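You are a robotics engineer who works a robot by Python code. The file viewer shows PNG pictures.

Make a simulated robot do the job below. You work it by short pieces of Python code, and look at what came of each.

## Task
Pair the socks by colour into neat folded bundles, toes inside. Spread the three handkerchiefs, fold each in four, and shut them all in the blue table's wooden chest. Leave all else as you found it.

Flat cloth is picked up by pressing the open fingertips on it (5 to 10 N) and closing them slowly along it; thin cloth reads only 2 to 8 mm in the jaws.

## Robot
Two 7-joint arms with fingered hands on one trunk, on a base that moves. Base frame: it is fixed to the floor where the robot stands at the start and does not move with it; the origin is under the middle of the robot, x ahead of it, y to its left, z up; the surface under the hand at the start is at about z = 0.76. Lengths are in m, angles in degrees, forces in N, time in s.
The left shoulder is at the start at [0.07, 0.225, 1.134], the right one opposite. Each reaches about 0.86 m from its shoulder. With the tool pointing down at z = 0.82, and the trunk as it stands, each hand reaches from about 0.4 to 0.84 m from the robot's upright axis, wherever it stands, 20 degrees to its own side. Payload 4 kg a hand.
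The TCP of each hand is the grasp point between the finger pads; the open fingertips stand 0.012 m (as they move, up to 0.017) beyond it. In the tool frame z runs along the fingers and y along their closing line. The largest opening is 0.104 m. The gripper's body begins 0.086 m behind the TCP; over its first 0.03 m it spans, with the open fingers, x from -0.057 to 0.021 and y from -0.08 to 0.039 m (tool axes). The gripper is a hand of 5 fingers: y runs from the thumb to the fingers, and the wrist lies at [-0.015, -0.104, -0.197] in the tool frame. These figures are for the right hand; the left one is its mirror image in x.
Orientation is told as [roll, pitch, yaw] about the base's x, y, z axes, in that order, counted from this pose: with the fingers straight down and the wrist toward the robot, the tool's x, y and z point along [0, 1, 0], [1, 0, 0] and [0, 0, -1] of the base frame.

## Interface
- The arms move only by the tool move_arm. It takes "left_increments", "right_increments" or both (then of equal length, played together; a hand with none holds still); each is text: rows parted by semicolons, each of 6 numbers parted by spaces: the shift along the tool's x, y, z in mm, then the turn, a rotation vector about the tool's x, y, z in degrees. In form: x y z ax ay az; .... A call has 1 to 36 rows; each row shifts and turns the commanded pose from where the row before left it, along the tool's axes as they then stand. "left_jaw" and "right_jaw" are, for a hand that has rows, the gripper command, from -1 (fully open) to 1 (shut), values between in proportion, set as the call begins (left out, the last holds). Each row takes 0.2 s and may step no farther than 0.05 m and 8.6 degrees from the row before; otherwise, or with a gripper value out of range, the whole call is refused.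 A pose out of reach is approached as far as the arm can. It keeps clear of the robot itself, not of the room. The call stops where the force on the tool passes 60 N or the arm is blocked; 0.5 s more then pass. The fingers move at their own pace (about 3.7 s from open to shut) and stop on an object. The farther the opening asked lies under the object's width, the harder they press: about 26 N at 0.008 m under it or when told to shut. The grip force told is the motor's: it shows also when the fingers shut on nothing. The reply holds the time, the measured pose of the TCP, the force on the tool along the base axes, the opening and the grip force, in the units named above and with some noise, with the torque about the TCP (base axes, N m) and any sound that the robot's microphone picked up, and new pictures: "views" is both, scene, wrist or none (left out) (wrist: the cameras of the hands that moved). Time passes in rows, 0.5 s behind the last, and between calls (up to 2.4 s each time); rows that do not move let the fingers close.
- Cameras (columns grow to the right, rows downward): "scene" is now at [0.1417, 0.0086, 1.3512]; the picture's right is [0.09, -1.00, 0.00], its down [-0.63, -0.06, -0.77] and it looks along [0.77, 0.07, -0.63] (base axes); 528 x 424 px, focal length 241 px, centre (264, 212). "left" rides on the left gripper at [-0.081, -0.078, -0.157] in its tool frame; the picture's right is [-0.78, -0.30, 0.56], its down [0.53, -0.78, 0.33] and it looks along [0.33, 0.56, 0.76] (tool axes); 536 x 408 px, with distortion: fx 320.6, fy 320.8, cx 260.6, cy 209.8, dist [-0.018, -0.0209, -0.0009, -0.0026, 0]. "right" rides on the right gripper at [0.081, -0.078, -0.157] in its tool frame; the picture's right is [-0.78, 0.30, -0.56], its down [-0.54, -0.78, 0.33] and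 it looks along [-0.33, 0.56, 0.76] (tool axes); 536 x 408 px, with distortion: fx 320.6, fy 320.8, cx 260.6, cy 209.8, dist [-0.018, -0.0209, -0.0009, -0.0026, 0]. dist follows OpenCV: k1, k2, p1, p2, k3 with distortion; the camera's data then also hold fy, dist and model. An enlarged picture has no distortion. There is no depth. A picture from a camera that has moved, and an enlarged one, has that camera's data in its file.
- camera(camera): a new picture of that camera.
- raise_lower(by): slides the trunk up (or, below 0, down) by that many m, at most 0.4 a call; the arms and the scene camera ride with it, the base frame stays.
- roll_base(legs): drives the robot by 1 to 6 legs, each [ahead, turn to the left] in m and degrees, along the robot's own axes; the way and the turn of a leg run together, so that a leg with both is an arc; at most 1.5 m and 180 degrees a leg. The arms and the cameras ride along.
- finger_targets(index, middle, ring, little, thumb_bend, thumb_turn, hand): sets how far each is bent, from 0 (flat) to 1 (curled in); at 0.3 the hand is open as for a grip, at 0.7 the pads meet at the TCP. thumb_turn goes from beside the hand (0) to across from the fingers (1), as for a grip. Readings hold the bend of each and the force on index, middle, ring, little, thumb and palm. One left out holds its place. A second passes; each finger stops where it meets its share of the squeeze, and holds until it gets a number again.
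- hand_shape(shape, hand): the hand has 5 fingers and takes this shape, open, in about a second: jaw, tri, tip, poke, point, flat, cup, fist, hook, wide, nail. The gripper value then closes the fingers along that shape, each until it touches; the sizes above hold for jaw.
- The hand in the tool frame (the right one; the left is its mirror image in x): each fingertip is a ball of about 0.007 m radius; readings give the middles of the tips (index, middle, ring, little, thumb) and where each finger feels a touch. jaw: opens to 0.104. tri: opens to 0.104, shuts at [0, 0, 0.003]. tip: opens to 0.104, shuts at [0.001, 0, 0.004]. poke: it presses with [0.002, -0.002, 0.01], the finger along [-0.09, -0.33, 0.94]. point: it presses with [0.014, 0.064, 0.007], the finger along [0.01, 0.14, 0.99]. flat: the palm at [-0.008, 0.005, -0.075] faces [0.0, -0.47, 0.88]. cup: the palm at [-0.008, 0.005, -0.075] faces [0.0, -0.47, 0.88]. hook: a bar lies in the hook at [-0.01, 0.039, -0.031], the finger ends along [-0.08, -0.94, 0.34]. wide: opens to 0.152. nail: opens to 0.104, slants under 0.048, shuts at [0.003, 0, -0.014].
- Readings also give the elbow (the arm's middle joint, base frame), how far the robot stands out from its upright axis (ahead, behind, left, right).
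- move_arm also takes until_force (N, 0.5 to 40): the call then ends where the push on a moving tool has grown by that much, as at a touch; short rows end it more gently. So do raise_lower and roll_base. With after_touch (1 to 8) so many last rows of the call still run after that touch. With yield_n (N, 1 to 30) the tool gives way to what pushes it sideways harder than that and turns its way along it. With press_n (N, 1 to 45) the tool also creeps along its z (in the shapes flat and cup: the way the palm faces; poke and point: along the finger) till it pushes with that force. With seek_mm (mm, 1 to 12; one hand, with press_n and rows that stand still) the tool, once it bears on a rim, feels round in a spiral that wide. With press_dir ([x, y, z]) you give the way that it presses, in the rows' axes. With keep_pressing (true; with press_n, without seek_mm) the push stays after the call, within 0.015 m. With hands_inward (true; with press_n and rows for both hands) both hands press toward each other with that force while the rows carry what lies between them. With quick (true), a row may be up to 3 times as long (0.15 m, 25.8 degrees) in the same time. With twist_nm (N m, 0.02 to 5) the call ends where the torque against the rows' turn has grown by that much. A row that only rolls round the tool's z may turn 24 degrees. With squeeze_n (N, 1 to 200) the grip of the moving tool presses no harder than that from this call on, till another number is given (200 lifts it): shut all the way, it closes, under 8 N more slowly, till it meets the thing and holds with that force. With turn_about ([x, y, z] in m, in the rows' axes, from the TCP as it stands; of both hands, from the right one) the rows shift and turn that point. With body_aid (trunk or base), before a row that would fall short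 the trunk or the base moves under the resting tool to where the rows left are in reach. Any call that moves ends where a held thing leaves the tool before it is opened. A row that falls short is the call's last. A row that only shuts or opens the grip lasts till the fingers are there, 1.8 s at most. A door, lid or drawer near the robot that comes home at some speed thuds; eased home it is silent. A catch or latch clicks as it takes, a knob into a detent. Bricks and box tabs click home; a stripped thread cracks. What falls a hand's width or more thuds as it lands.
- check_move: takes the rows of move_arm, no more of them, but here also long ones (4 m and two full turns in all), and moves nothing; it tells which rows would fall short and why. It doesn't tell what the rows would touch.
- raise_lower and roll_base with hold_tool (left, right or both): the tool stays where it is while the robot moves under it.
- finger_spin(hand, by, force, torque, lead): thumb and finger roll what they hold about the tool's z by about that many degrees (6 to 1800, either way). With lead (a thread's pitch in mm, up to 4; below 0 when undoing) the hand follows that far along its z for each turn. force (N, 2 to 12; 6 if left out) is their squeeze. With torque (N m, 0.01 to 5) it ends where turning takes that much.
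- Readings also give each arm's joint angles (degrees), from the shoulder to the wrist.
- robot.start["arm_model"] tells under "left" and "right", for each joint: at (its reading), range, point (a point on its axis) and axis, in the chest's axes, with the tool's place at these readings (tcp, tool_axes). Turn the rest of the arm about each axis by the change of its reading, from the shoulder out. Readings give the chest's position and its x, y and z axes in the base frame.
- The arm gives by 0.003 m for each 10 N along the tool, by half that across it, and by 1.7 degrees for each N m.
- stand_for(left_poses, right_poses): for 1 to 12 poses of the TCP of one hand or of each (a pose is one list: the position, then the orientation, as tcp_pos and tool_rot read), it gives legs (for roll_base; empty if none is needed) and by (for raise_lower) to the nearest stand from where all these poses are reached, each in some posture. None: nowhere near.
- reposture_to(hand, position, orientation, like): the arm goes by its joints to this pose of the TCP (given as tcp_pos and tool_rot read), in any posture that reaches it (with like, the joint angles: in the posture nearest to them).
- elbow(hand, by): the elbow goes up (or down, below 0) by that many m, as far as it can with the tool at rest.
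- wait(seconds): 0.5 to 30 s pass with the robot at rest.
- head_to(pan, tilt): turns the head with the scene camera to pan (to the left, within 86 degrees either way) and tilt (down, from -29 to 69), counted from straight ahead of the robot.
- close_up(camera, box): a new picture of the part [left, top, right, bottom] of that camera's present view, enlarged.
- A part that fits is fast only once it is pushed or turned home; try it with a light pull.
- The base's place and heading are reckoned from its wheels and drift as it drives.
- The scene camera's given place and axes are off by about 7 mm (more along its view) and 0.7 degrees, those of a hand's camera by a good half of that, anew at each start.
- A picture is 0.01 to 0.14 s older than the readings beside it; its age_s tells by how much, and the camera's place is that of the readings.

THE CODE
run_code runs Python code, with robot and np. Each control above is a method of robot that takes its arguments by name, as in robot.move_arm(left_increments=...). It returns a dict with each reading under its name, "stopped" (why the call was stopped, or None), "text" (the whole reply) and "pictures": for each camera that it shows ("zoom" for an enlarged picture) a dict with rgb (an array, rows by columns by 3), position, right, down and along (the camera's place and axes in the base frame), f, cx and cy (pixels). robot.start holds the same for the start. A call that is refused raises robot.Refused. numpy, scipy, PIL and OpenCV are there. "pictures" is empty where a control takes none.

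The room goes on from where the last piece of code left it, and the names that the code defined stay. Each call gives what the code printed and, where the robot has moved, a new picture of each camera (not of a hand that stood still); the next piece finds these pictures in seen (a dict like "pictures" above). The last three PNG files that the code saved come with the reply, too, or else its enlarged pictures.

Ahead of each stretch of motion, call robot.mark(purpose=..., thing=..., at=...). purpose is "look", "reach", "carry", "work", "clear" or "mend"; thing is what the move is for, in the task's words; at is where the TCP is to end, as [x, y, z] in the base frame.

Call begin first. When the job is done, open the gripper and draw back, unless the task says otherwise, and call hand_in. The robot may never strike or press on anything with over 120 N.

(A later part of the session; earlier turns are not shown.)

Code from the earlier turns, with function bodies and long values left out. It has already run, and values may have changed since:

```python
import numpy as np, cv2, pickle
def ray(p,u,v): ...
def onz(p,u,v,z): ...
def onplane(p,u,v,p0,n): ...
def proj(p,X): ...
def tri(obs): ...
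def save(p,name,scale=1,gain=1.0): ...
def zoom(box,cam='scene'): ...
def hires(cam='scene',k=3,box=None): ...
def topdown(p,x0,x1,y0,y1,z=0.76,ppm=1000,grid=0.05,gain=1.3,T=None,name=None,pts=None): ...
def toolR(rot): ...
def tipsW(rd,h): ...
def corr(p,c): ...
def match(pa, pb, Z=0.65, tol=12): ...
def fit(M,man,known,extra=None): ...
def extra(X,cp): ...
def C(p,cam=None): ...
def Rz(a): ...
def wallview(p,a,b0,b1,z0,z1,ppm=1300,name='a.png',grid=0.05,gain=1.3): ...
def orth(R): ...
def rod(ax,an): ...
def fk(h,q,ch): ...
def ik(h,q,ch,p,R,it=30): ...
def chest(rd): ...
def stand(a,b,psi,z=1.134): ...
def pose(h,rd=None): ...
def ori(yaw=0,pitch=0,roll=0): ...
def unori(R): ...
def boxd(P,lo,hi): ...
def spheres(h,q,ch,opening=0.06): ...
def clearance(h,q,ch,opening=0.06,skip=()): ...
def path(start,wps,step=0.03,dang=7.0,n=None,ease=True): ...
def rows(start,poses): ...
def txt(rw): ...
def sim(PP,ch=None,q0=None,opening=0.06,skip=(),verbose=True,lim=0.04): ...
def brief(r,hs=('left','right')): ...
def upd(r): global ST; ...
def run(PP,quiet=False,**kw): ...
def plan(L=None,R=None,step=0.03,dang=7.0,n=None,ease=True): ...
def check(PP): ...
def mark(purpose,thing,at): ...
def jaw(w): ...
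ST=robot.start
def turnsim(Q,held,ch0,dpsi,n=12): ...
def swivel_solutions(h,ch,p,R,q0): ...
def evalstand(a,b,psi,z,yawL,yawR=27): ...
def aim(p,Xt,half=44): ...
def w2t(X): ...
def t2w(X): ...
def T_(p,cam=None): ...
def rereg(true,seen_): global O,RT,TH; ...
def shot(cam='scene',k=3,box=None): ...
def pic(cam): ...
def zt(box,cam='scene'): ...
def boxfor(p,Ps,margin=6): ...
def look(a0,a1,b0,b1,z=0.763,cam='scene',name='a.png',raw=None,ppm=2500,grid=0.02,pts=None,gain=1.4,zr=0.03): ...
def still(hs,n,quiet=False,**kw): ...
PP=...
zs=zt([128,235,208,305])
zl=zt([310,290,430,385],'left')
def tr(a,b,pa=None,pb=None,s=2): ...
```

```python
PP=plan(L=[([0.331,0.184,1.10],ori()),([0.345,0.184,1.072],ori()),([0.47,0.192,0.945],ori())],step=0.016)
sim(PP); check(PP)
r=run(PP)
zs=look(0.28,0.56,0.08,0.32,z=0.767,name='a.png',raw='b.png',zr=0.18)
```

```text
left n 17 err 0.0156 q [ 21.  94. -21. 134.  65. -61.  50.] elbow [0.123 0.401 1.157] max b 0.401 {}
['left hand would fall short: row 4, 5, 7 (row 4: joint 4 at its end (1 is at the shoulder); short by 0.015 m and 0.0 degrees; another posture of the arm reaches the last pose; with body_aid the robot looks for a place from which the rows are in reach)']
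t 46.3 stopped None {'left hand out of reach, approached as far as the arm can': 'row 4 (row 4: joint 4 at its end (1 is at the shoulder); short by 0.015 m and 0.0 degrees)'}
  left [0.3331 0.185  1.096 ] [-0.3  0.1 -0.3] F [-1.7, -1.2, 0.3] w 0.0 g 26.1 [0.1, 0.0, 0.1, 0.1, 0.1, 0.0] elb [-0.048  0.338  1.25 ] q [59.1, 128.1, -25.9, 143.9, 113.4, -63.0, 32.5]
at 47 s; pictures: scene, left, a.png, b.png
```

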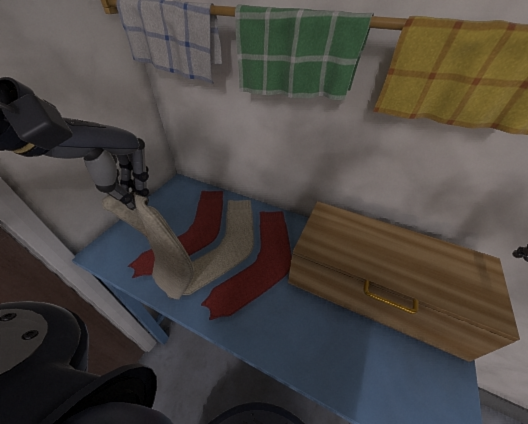

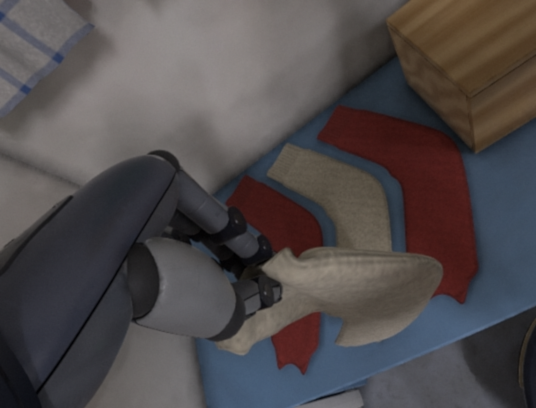

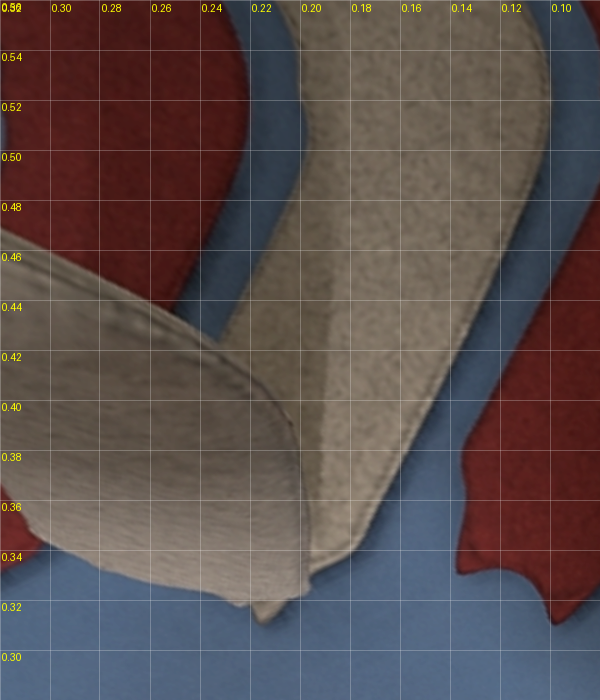

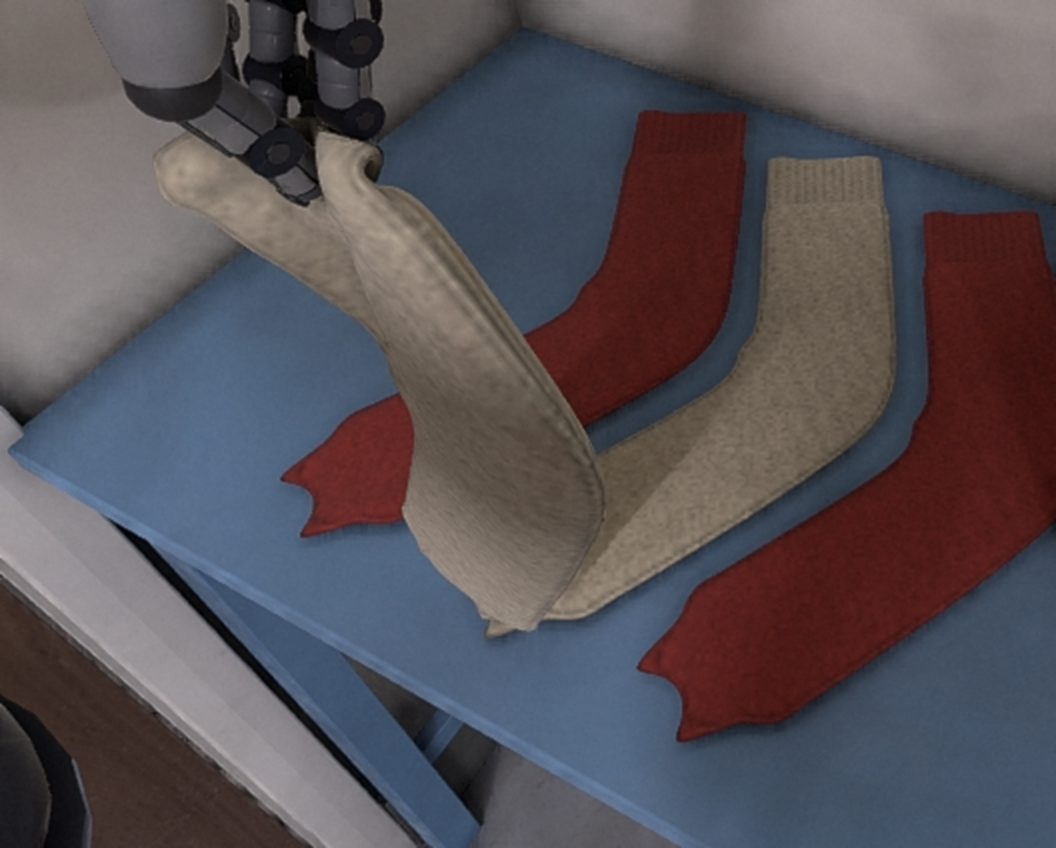

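```python
def cmdpose(h):
    r=robot.check_move(**{h+'_increments':'0 0 0 0 0 0'})
    T=w2t(r[h+' fingertips at the last pose, as now bent (base frame)']); p,R=pose(h)
    return (T-np.array(ST[h+'_fingertips'])@R.T).mean(0),R
def check(PP,S=None):
    r=robot.check_move(**{h+'_increments':txt(rows((S or {}).get(h) or cmdpose(h),p)) for h,p in PP.items()})
    ok=r['text'].startswith('every row')
    if not ok: print([l for l in r['text'].split('\n') if 'fingertips' not in l])
    return ok
def run(PP,quiet=False,force=False,**kw):
    S={h:cmdpose(h) for h in PP}
    if not force and not check(PP,S): raise RuntimeError('not in reach; nothing moved')
    r=upd(robot.move_arm(**{h+'_increments':txt(rows(S[h],p)) for h,p in PP.items()},**kw))
    if not quiet or r['stopped']: brief(r,tuple(PP))
    return r
print(cmdpose('left')[0],pose('left')[0],PP['left'][3][0])
PP=plan(L=[([0.338,0.184,1.088],ori(0,-7)),([0.365,0.185,1.055],ori(0,-10)),([0.42,0.189,0.997],ori(0,-8)),([0.47,0.192,0.945],ori(0,-3))],step=0.016,dang=5)
sim(PP); print(check(PP))
```

```text
[0.3331 0.1845 1.0968] [0.3331 0.185  1.096 ] [0.3383 0.184  1.0822]
left n 15 err 0.0001 q [ -2. 102.  -2. 132.  70. -55.  52.] elbow [0.134 0.394 1.203] max b 0.394 {}
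True
at 49 s; pictures: scene
```

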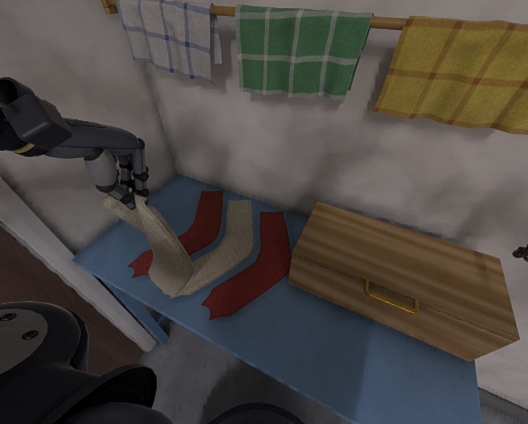

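```python
r=run(PP)
zs=look(0.28,0.56,0.08,0.32,z=0.767,name='a.png',raw='b.png',zr=0.18)
```

```text
t 52.2 stopped None {}
  left [0.4698 0.193  0.9443] [-0.1 -3.1  0. ] F [-1.8, -1.8, -0.6] w 0.0 g 25.5 [0.0, 0.1, 0.0, 0.0, 0.0, 0.0] elb [0.134 0.394 1.2  ] q [-1.2, 101.7, -2.2, 131.6, 70.3, -55.9, 51.5]
at 53 s; pictures: scene, left, a.png, b.png
```

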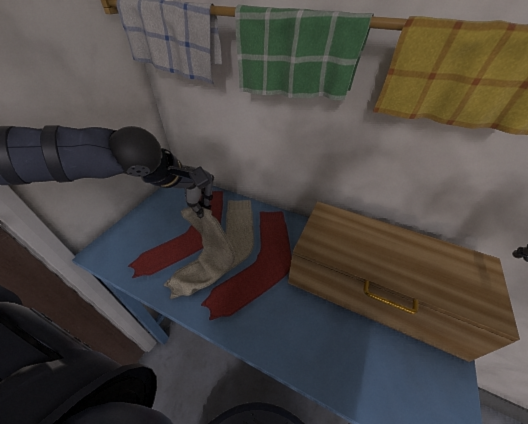

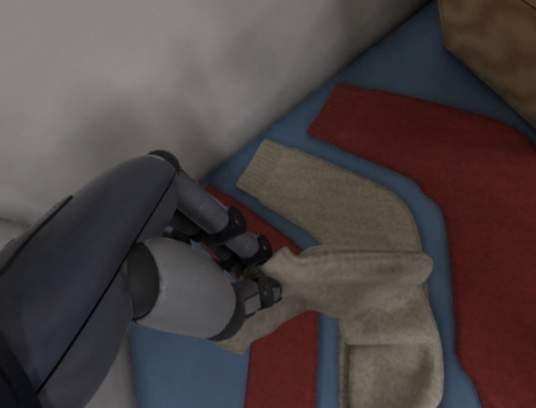

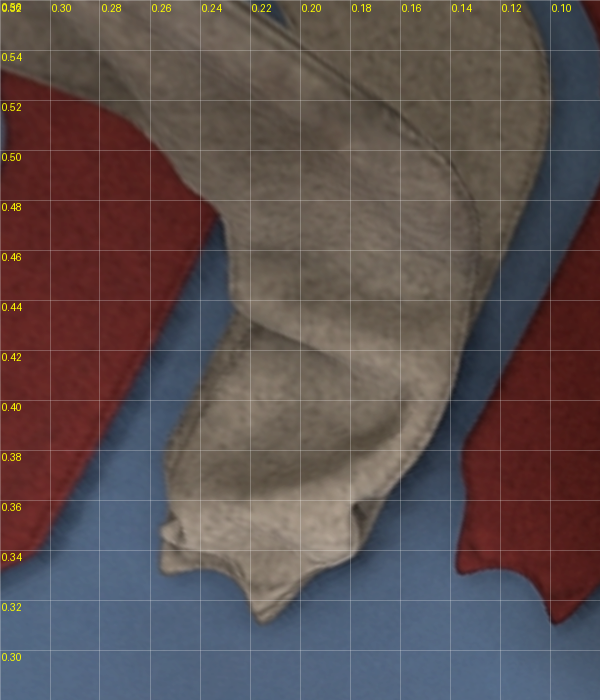

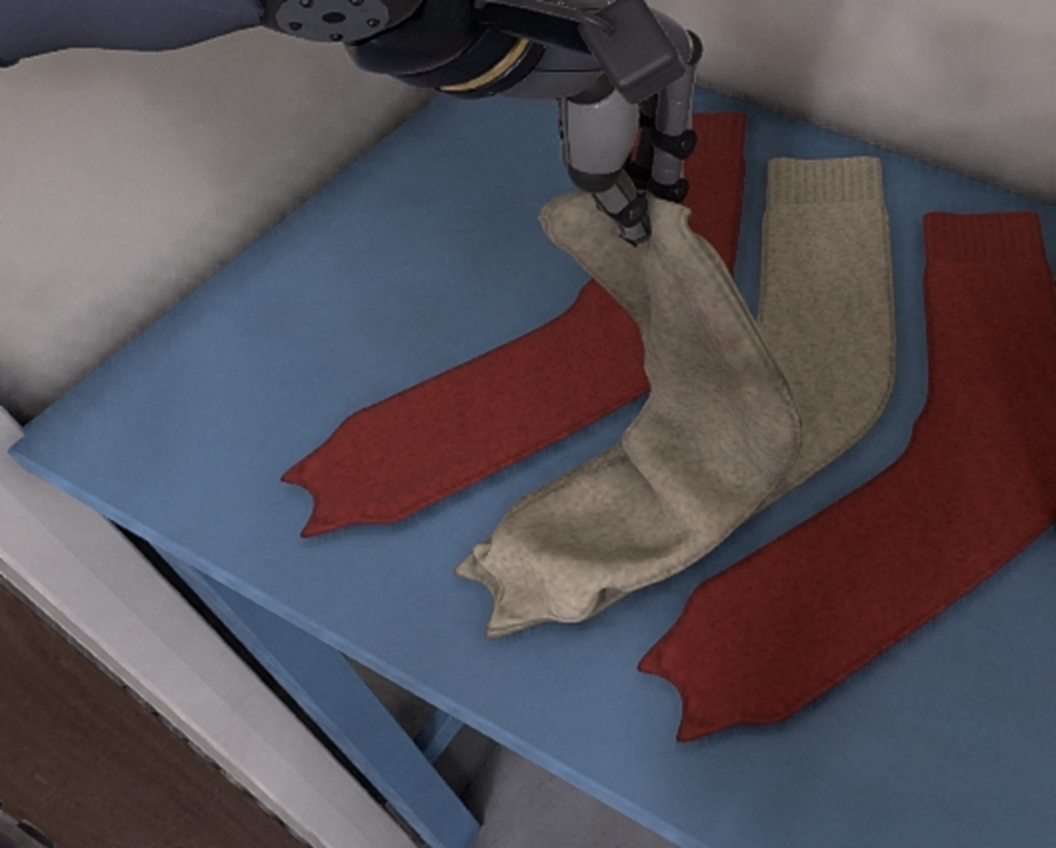

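```python
PP=plan(L=[([0.53,0.195,0.905],ori(0,0)),([0.60,0.199,0.835],ori()),([0.632,0.2,0.793],ori())],step=0.016,dang=5)
sim(PP)
r=run(PP)
zs=look(0.28,0.74,0.08,0.32,z=0.767,name='a.png',raw='b.png',zr=0.03,ppm=2000)
```

```text
left n 15 err 0.0002 q [-64. 136.  20.  94.  44. -17.  92.] elbow [0.338 0.294 1.223] max b 0.394 {}
t 56.0 stopped None {}
  left [0.6319 0.2007 0.7928] [ 0.2 -0.  -0.1] F [-2.2, 0.4, -0.6] w 0.0 g 26.3 [0.0, 0.0, 0.0, 0.0, 0.1, 0.0] elb [0.326 0.31  1.208] q [-66.6, 131.9, 25.7, 94.4, 48.8, -20.7, 82.2]
at 57 s; pictures: scene, left, a.png, b.png
```

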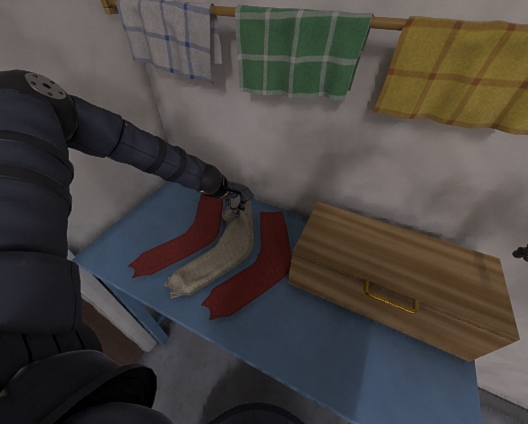

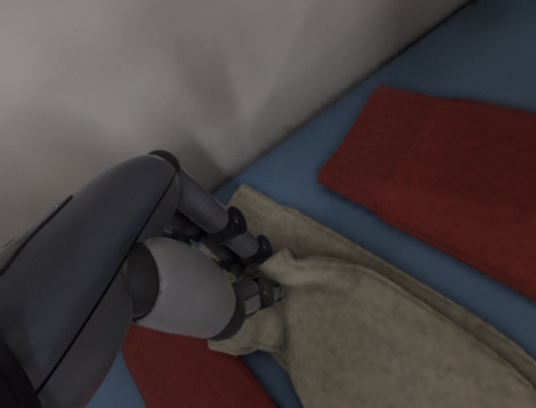

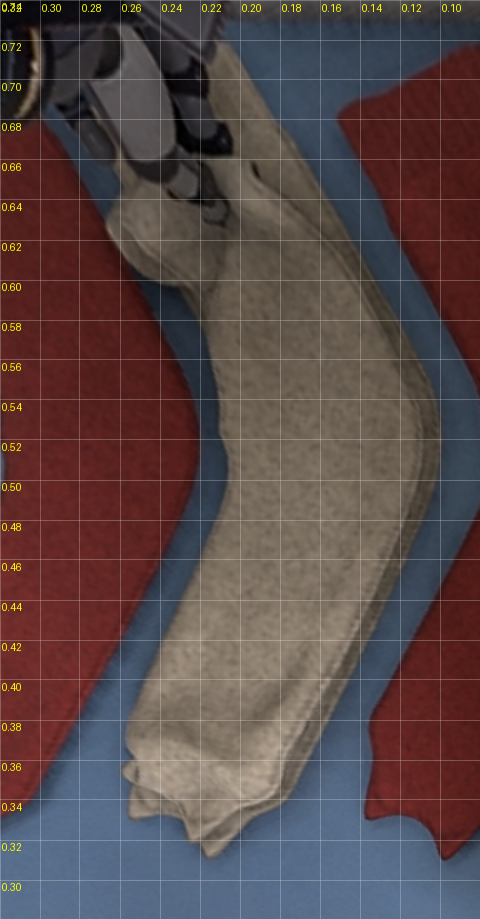

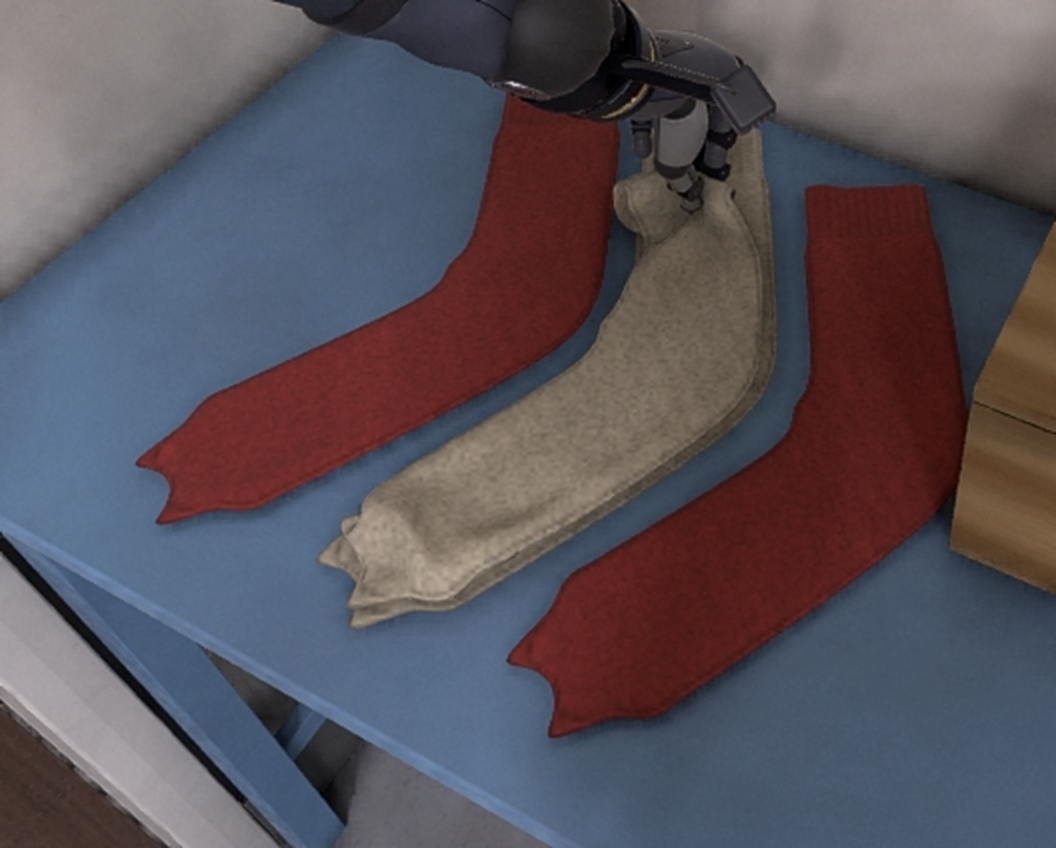

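```python
mark('clear','beige sock',[0.65,0.2,0.80])
r=upd(robot.elbow(hand='left',by=-0.13)); brief(r,['left'])
PP=plan(L=[([0.636,0.2,0.787],ori(0,-8)),([0.648,0.2,0.792],ori(0,-12))],n=9)
sim(PP)
r=run(PP,left_jaw=jaw(0.06))
zs=look(0.56,0.74,0.12,0.32,z=0.767,name=None,raw='b.png',zr=0.05,ppm=2000)
```

```text
t 57.6 stopped None {'left hand out of reach, approached as far as the arm can': 'row 1'}
  left [0.6319 0.2008 0.793 ] [ 0.3  0.1 -0.1] F [-1.6, -0.2, -0.2] w 0.0 g 25.8 [0.1, 0.0, 0.0, 0.0, 0.0, 0.1] elb [0.327 0.311 1.208] q [-66.5, 131.8, 25.8, 94.5, 48.8, -20.8, 82.2]
left n 9 err 0.0066 q [-65. 146.  16.  82. 115. -17.  30.] elbow [0.369 0.251 1.234] max b 0.297 {'wall': (0.026, 'fing', 8)}
t 60.0 stopped None {}
  left [0.6484 0.1993 0.7924] [ -0.4 -12.1   0.2] F [-0.2, -0.9, -1.6] w 0.0589 g 0.0 [0.1, 0.0, 0.0, 0.0, 0.1, 0.1] elb [0.371 0.251 1.227] q [-66.4, 145.4, 17.9, 80.6, 114.6, -19.0, 29.1]
at 60 s; pictures: scene, left, b.png
```

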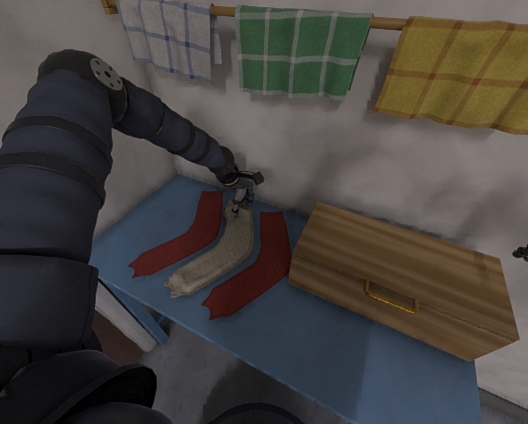

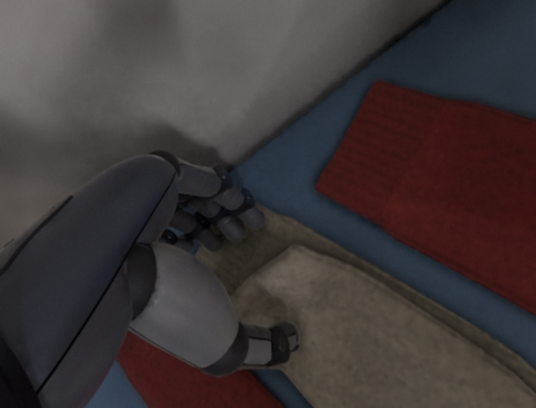

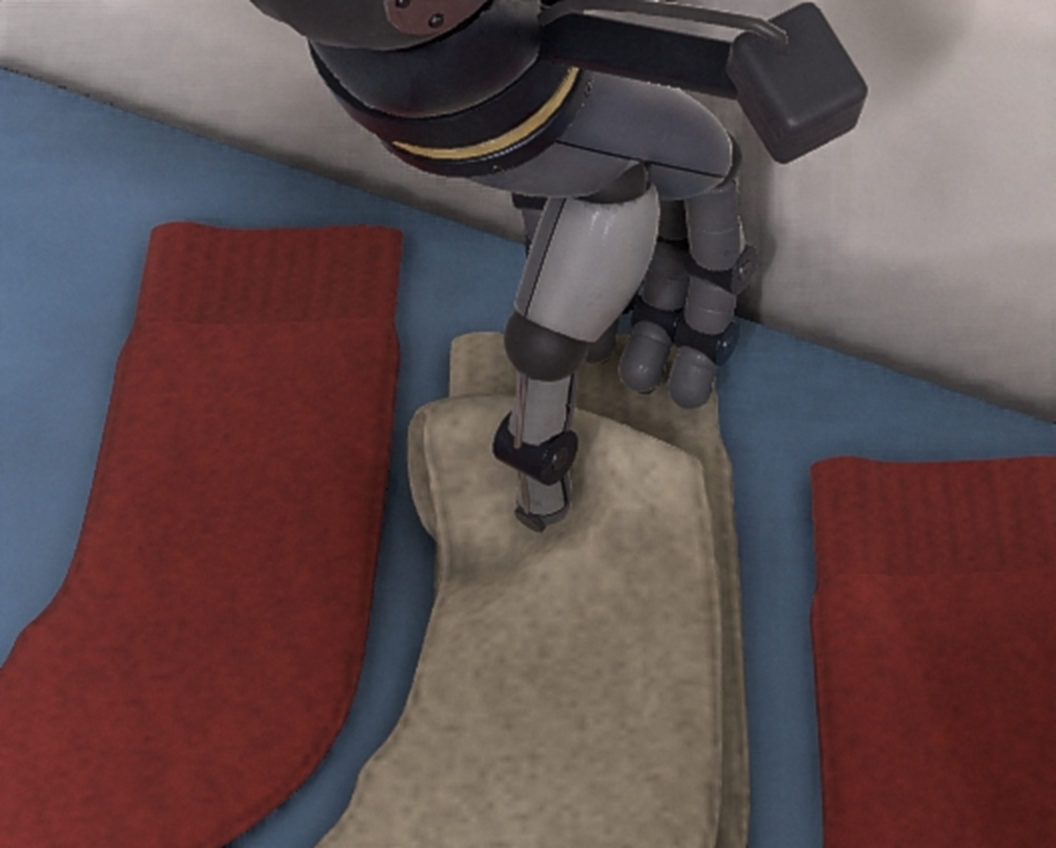

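```python
zl=zt([180,190,400,380],'left'); save(zl,'a.png',2,2.0)
topdown(zs,0.56,0.74,0.12,0.32,z=0.77,name='b.png',ppm=4000,grid=0.02,gain=1.5);
```

```text
at 60 s; pictures: a.png, b.png
```

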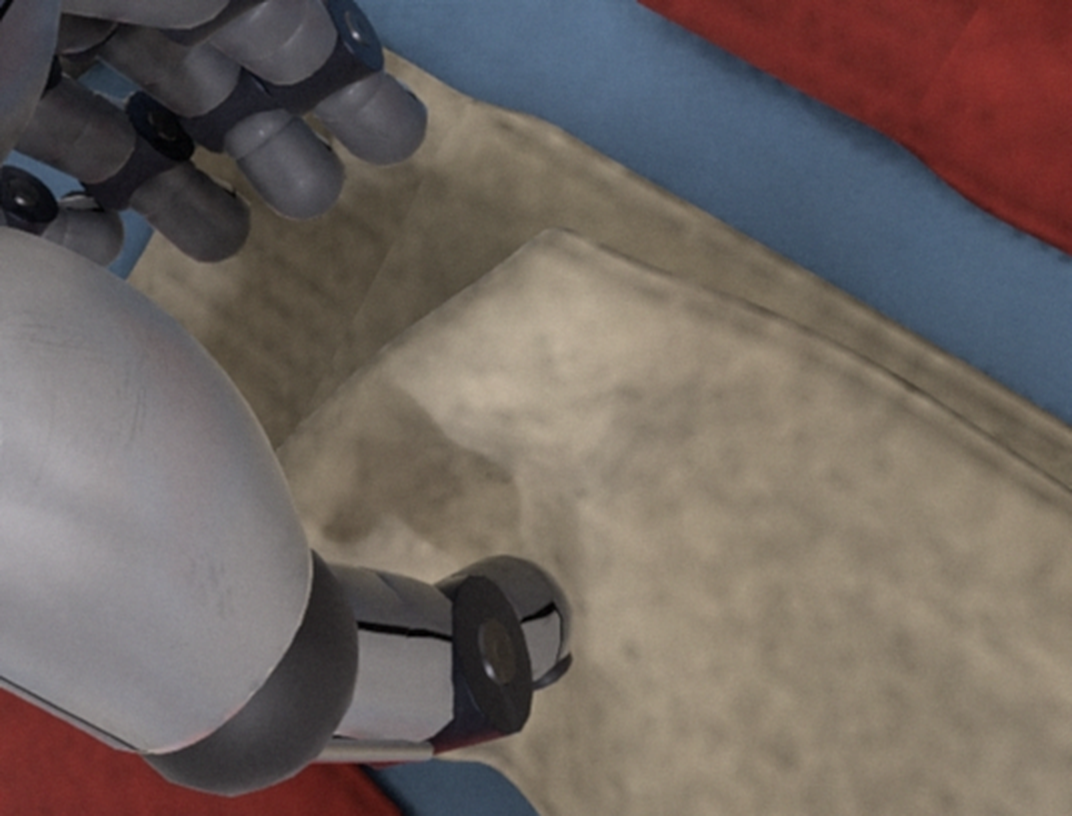

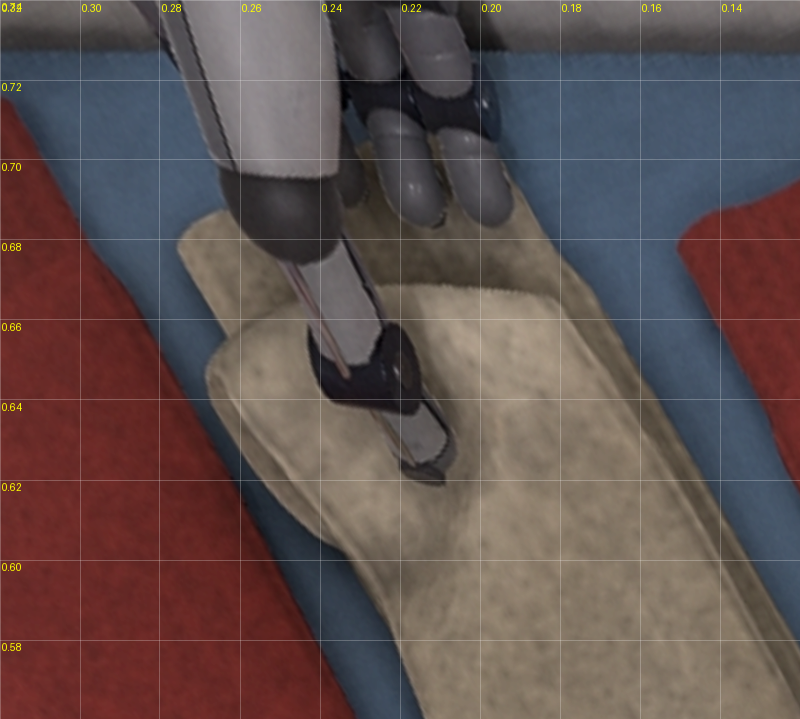

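```python
PP=plan(L=[([0.635,0.2,0.83],ori(0,-3)),([0.52,0.21,0.86],ori(-10,0)),([0.37,0.222,0.83],ori(-25,0)),([0.352,0.226,0.805],ori(-25,0))],step=0.03)
Qe=sim(PP); print(check(PP))
q=np.radians(ST['left_joint angles'])
for p,R in PP['left']:
    q,e=ik('left',q,chest(ST),p,R); print(np.degrees(q).round(0),fk('left',q,chest(ST))[2][3].round(3))
```

```text
left n 13 err 0.0002 q [ 18. 112. -66. 133.  23.  -8.  57.] elbow [0.088 0.385 1.237] max b 0.385 {'wall': (0.03, 'fing', 0)}
True
[-62. 145.  14.  86. 102. -14.  43.] [0.362 0.253 1.247]
[-56. 142.  12.  95.  69. -13.  74.] [0.339 0.271 1.265]
[-52. 136.  13. 101.  61. -17.  76.] [0.313 0.297 1.266]
[-47. 130.  11. 107.  55. -18.  75.] [0.282 0.32  1.268]
[-40. 125.   6. 113.  51. -19.  73.] [0.251 0.339 1.269]
[-33. 122.  -1. 118.  49. -18.  69.] [0.222 0.352 1.269]
[-25. 119.  -9. 122.  47. -17.  66.] [0.197 0.36  1.27 ]
[-17. 118. -19. 126.  44. -14.  63.] [0.174 0.365 1.272]
[ -9. 118. -29. 129.  40. -11.  61.] [0.152 0.368 1.274]
[ -2. 117. -40. 131.  35.  -8.  59.] [0.132 0.371 1.273]
[  6. 116. -50. 133.  30.  -7.  58.] [0.112 0.374 1.267]
[ 13. 114. -60. 133.  26.  -8.  57.] [0.094 0.38  1.251]
[ 18. 112. -66. 133.  23.  -8.  57.] [0.088 0.385 1.237]
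at 60 s; pictures: scene
```

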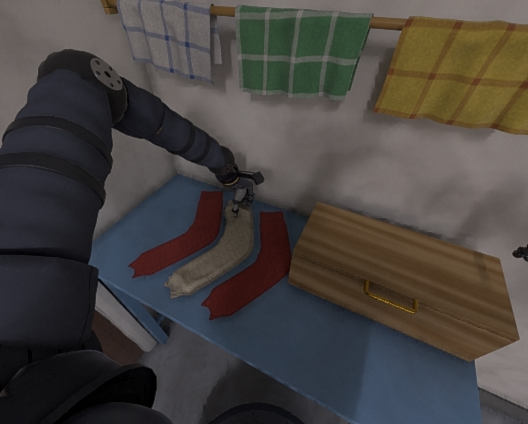

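```python
mark('reach','toes of the beige pair',[0.352,0.226,0.775])
r=run(PP)
r=upd(robot.elbow(hand='left',by=-0.15)); brief(r,['left'])
tips=lambda h:[pose(h)[0]+pose(h)[1]@t for t in ST[h+'_fingertips']]
zl=look(0.28,0.46,0.13,0.31,z=0.767,cam='left',name='a.png',raw='b.png',pts=tips('left'),ppm=4000)
zs=look(0.28,0.74,0.08,0.32,z=0.767,name=None,raw='c.png',zr=0.03,ppm=2000)
```

```text
t 63.1 stopped None {}
  left [0.3526 0.224  0.8048] [-24.5   0.2  -0.1] F [0.3, -1.4, -0.1] w 0.0589 g 0.2 [0.0, 0.0, 0.1, 0.1, 0.1, 0.1] elb [0.086 0.386 1.234] q [19.2, 111.3, -67.5, 133.2, 22.6, -9.0, 57.3]
t 65.8 stopped None {}
  left [0.3523 0.2244 0.8049] [-24.5   0.1  -0.1] F [-0.6, -0.2, -1.1] w 0.0589 g 0.0 [0.0, 0.0, 0.0, 0.0, 0.0, 0.0] elb [-0.022  0.37   1.084] q [105.1, 118.3, -130.0, 133.1, 69.9, -39.1, -5.9]
at 66 s; pictures: scene, left, a.png, b.png, c.png
```

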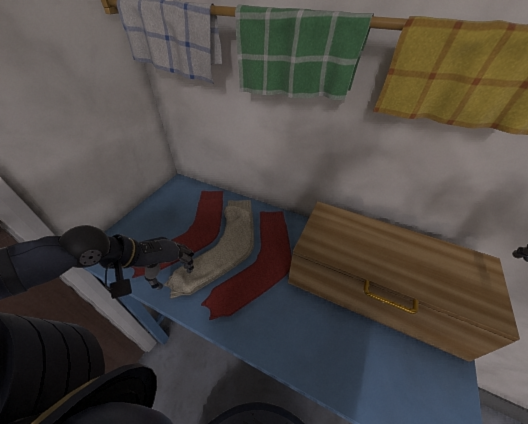

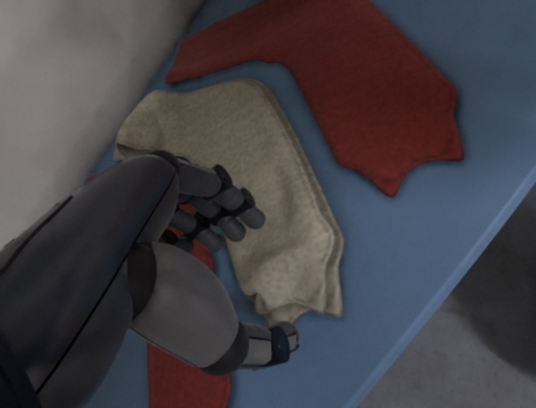

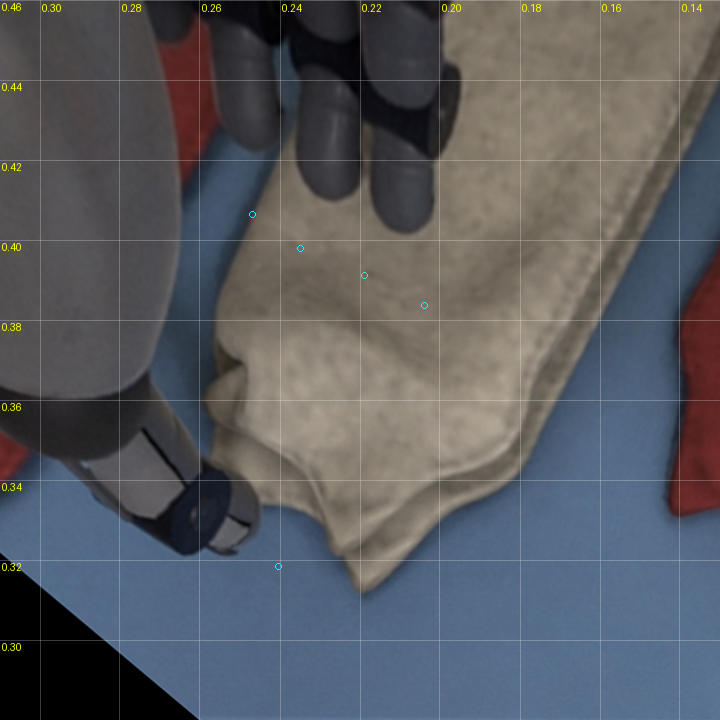

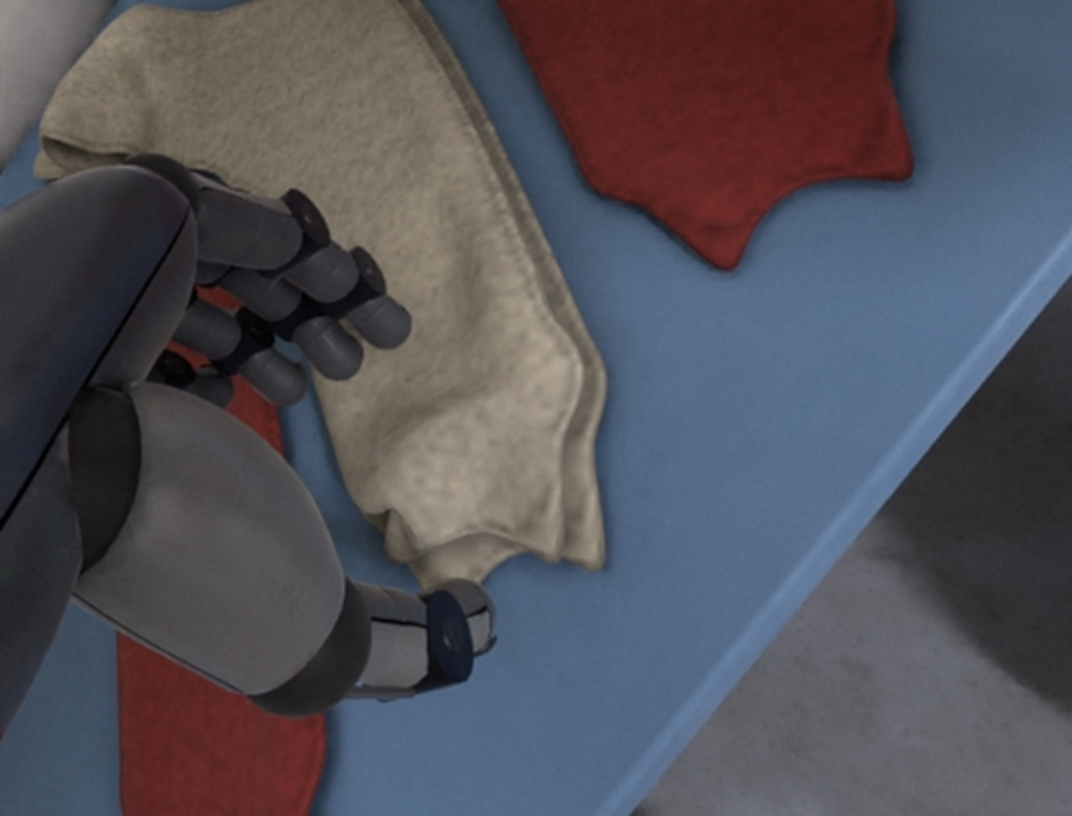

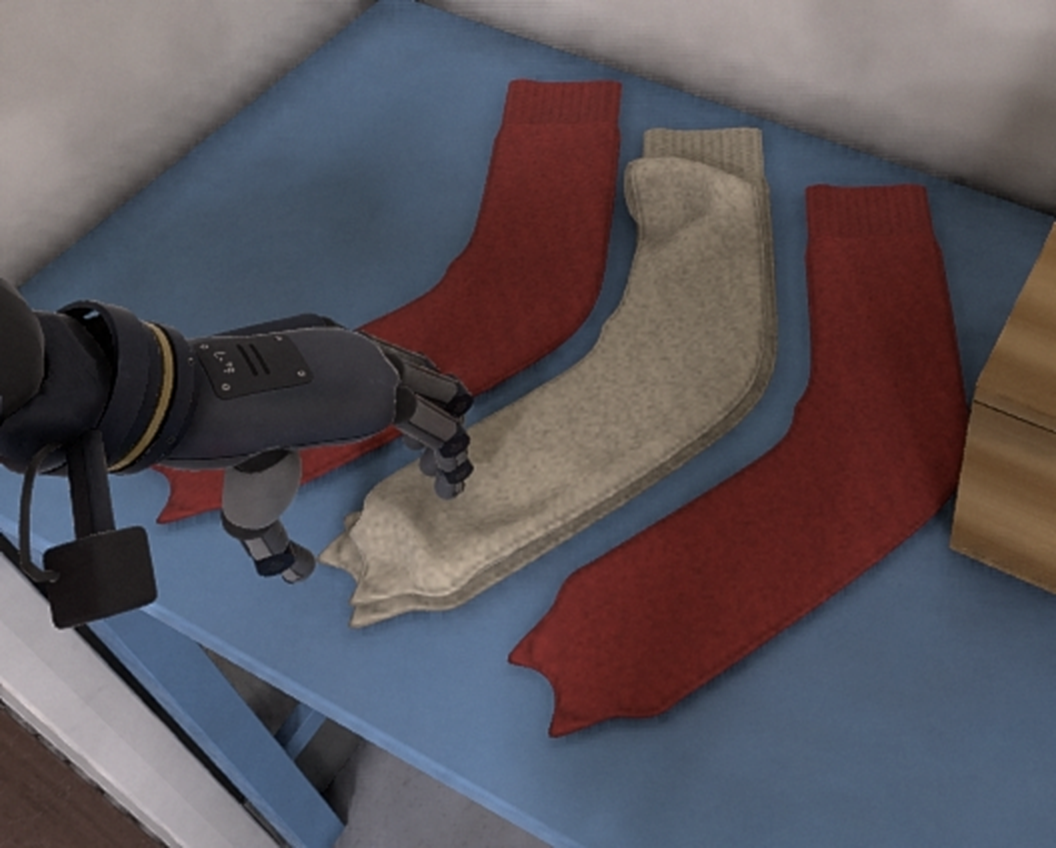

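```python
PP=plan(L=[([0.353,0.2225,0.777],ori(-25,0))],step=0.012)
r=run(PP,quiet=True)
r=still('left',4,press_n=7)
r=still('left',10,press_n=7,left_jaw=1); print(r['left_fingertips'])
zl=zt([180,190,400,380],'left'); save(zl,'a.png',2,1.8)
zs=look(0.28,0.5,0.12,0.32,z=0.767,name=None,raw='c.png',zr=0.03,ppm=2000)
```

```text
t 68.0 stopped None {'left_mean force': [-0.74, -0.05, 3.15], 'right_mean force': [0.64, -1.58, -0.35]}
  left [0.3536 0.2223 0.7737] [-25.    0.6  -0. ] F [-1.5, -1.0, 6.5] w 0.0581 g 0.2 [0.0, 0.0, 0.0, 0.1, 0.0, 0.0] elb [0.004 0.383 1.106] q [98.2, 112.2, -133.2, 129.8, 63.0, -28.1, 0.1]
t 73.0 stopped None {'left_mean force': [-1.28, -0.47, 7.12], 'right_mean force': [0.08, -1.45, -0.3]}
  left [0.3544 0.2217 0.7745] [-25.    0.5  -0.1] F [-1.4, -0.5, 7.3] w 0.0 g 25.9 [0.0, 0.0, 0.1, 0.0, 0.1, 0.1] elb [0.005 0.384 1.106] q [98.1, 112.0, -132.9, 129.9, 63.0, -28.3, 0.4]
[[-0.007, 0.0082, 0.0044], [0.0113, 0.0066, 0.0036], [0.0282, 0.0003, 0.0011], [0.0428, 0.0029, -0.0117], [0.0005, -0.0059, 0.0032]]
at 73 s; pictures: scene, left, a.png, c.png
```

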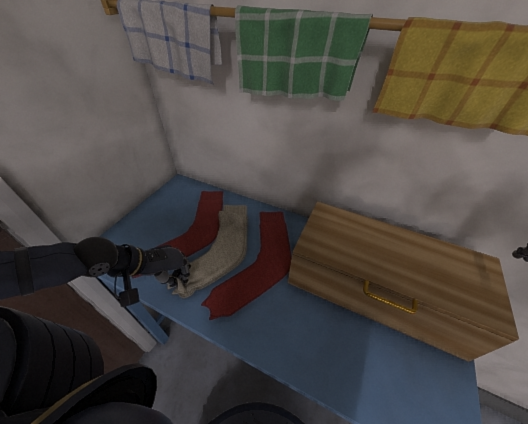

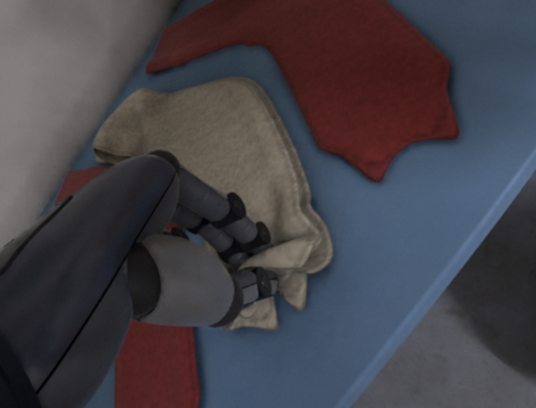

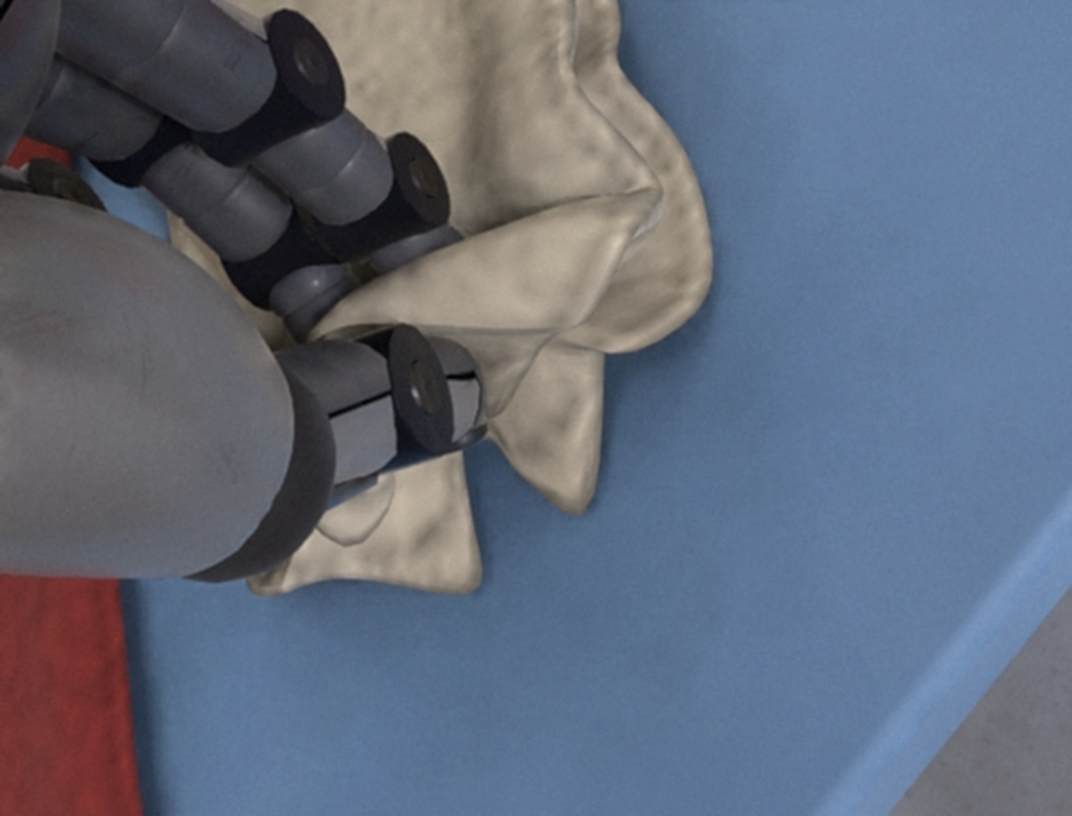

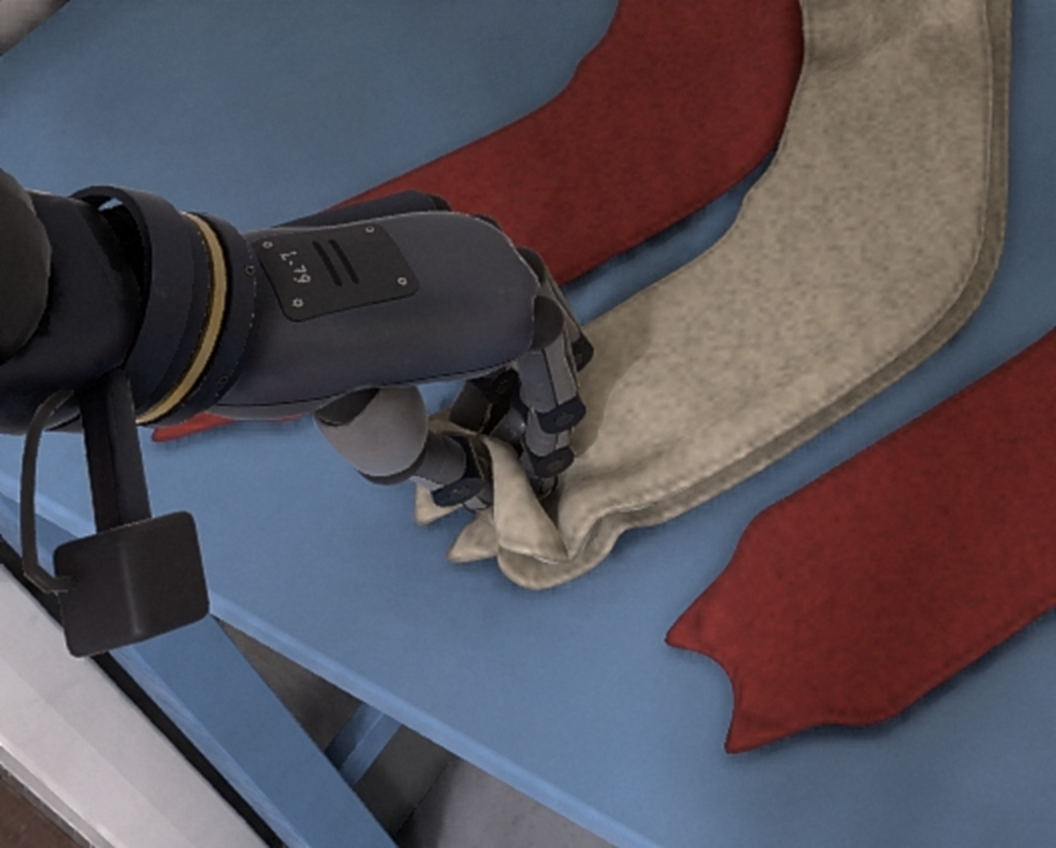

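```python
zs=look(0.28,0.74,0.08,0.34,z=0.767,name='a.png',zr=0.03,ppm=2200,pts=[pose('left')[0]])
```

```text
at 73 s; pictures: a.png
```

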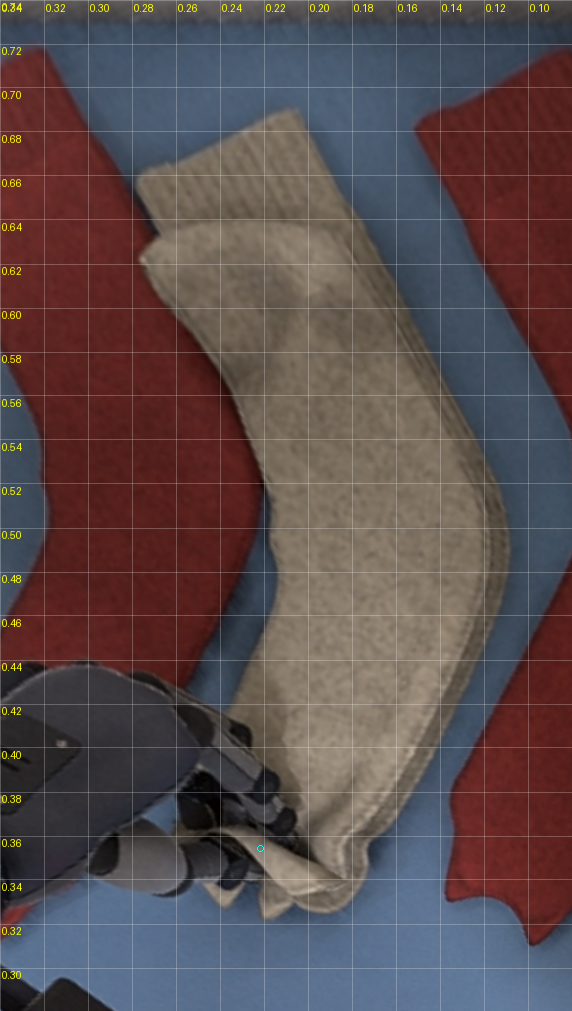

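```python
mark('work','fold the toes of the beige pair in',[0.47,0.192,0.80])
PP=plan(L=[([0.362,0.22,0.797],ori(-24,-3)),([0.40,0.207,0.838],ori(-16,-15)),([0.445,0.197,0.838],ori(-7,-30)),([0.47,0.192,0.808],ori(-3,-40))],step=0.014,dang=5)
sim(PP)
r=run(PP)
zl=zt([130,100,480,400],'left'); save(zl,'b.png',2,1.8)
zs=look(0.34,0.70,0.08,0.34,z=0.77,name='a.png',raw='c.png',zr=0.06,ppm=2500,pts=[pose('left')[0]])
```

```text
left n 14 err 0.0002 q [  99.   63. -121.  100.   92.  -69.   32.] elbow [0.276 0.356 1.151] max b 0.401 {'table': (0.039, 'thumb', 0)}
t 76.3 stopped None {}
  left [0.4697 0.1918 0.8065] [ -3.1 -40.5   0.6] F [0.0, -0.1, 0.6] w 0.0 g 26.1 [0.1, 0.0, 0.1, 0.0, 0.0, 0.1] elb [0.277 0.357 1.143] q [96.4, 63.1, -118.0, 99.9, 90.7, -70.8, 32.6]
at 78 s; pictures: scene, left, b.png, a.png, c.png
```

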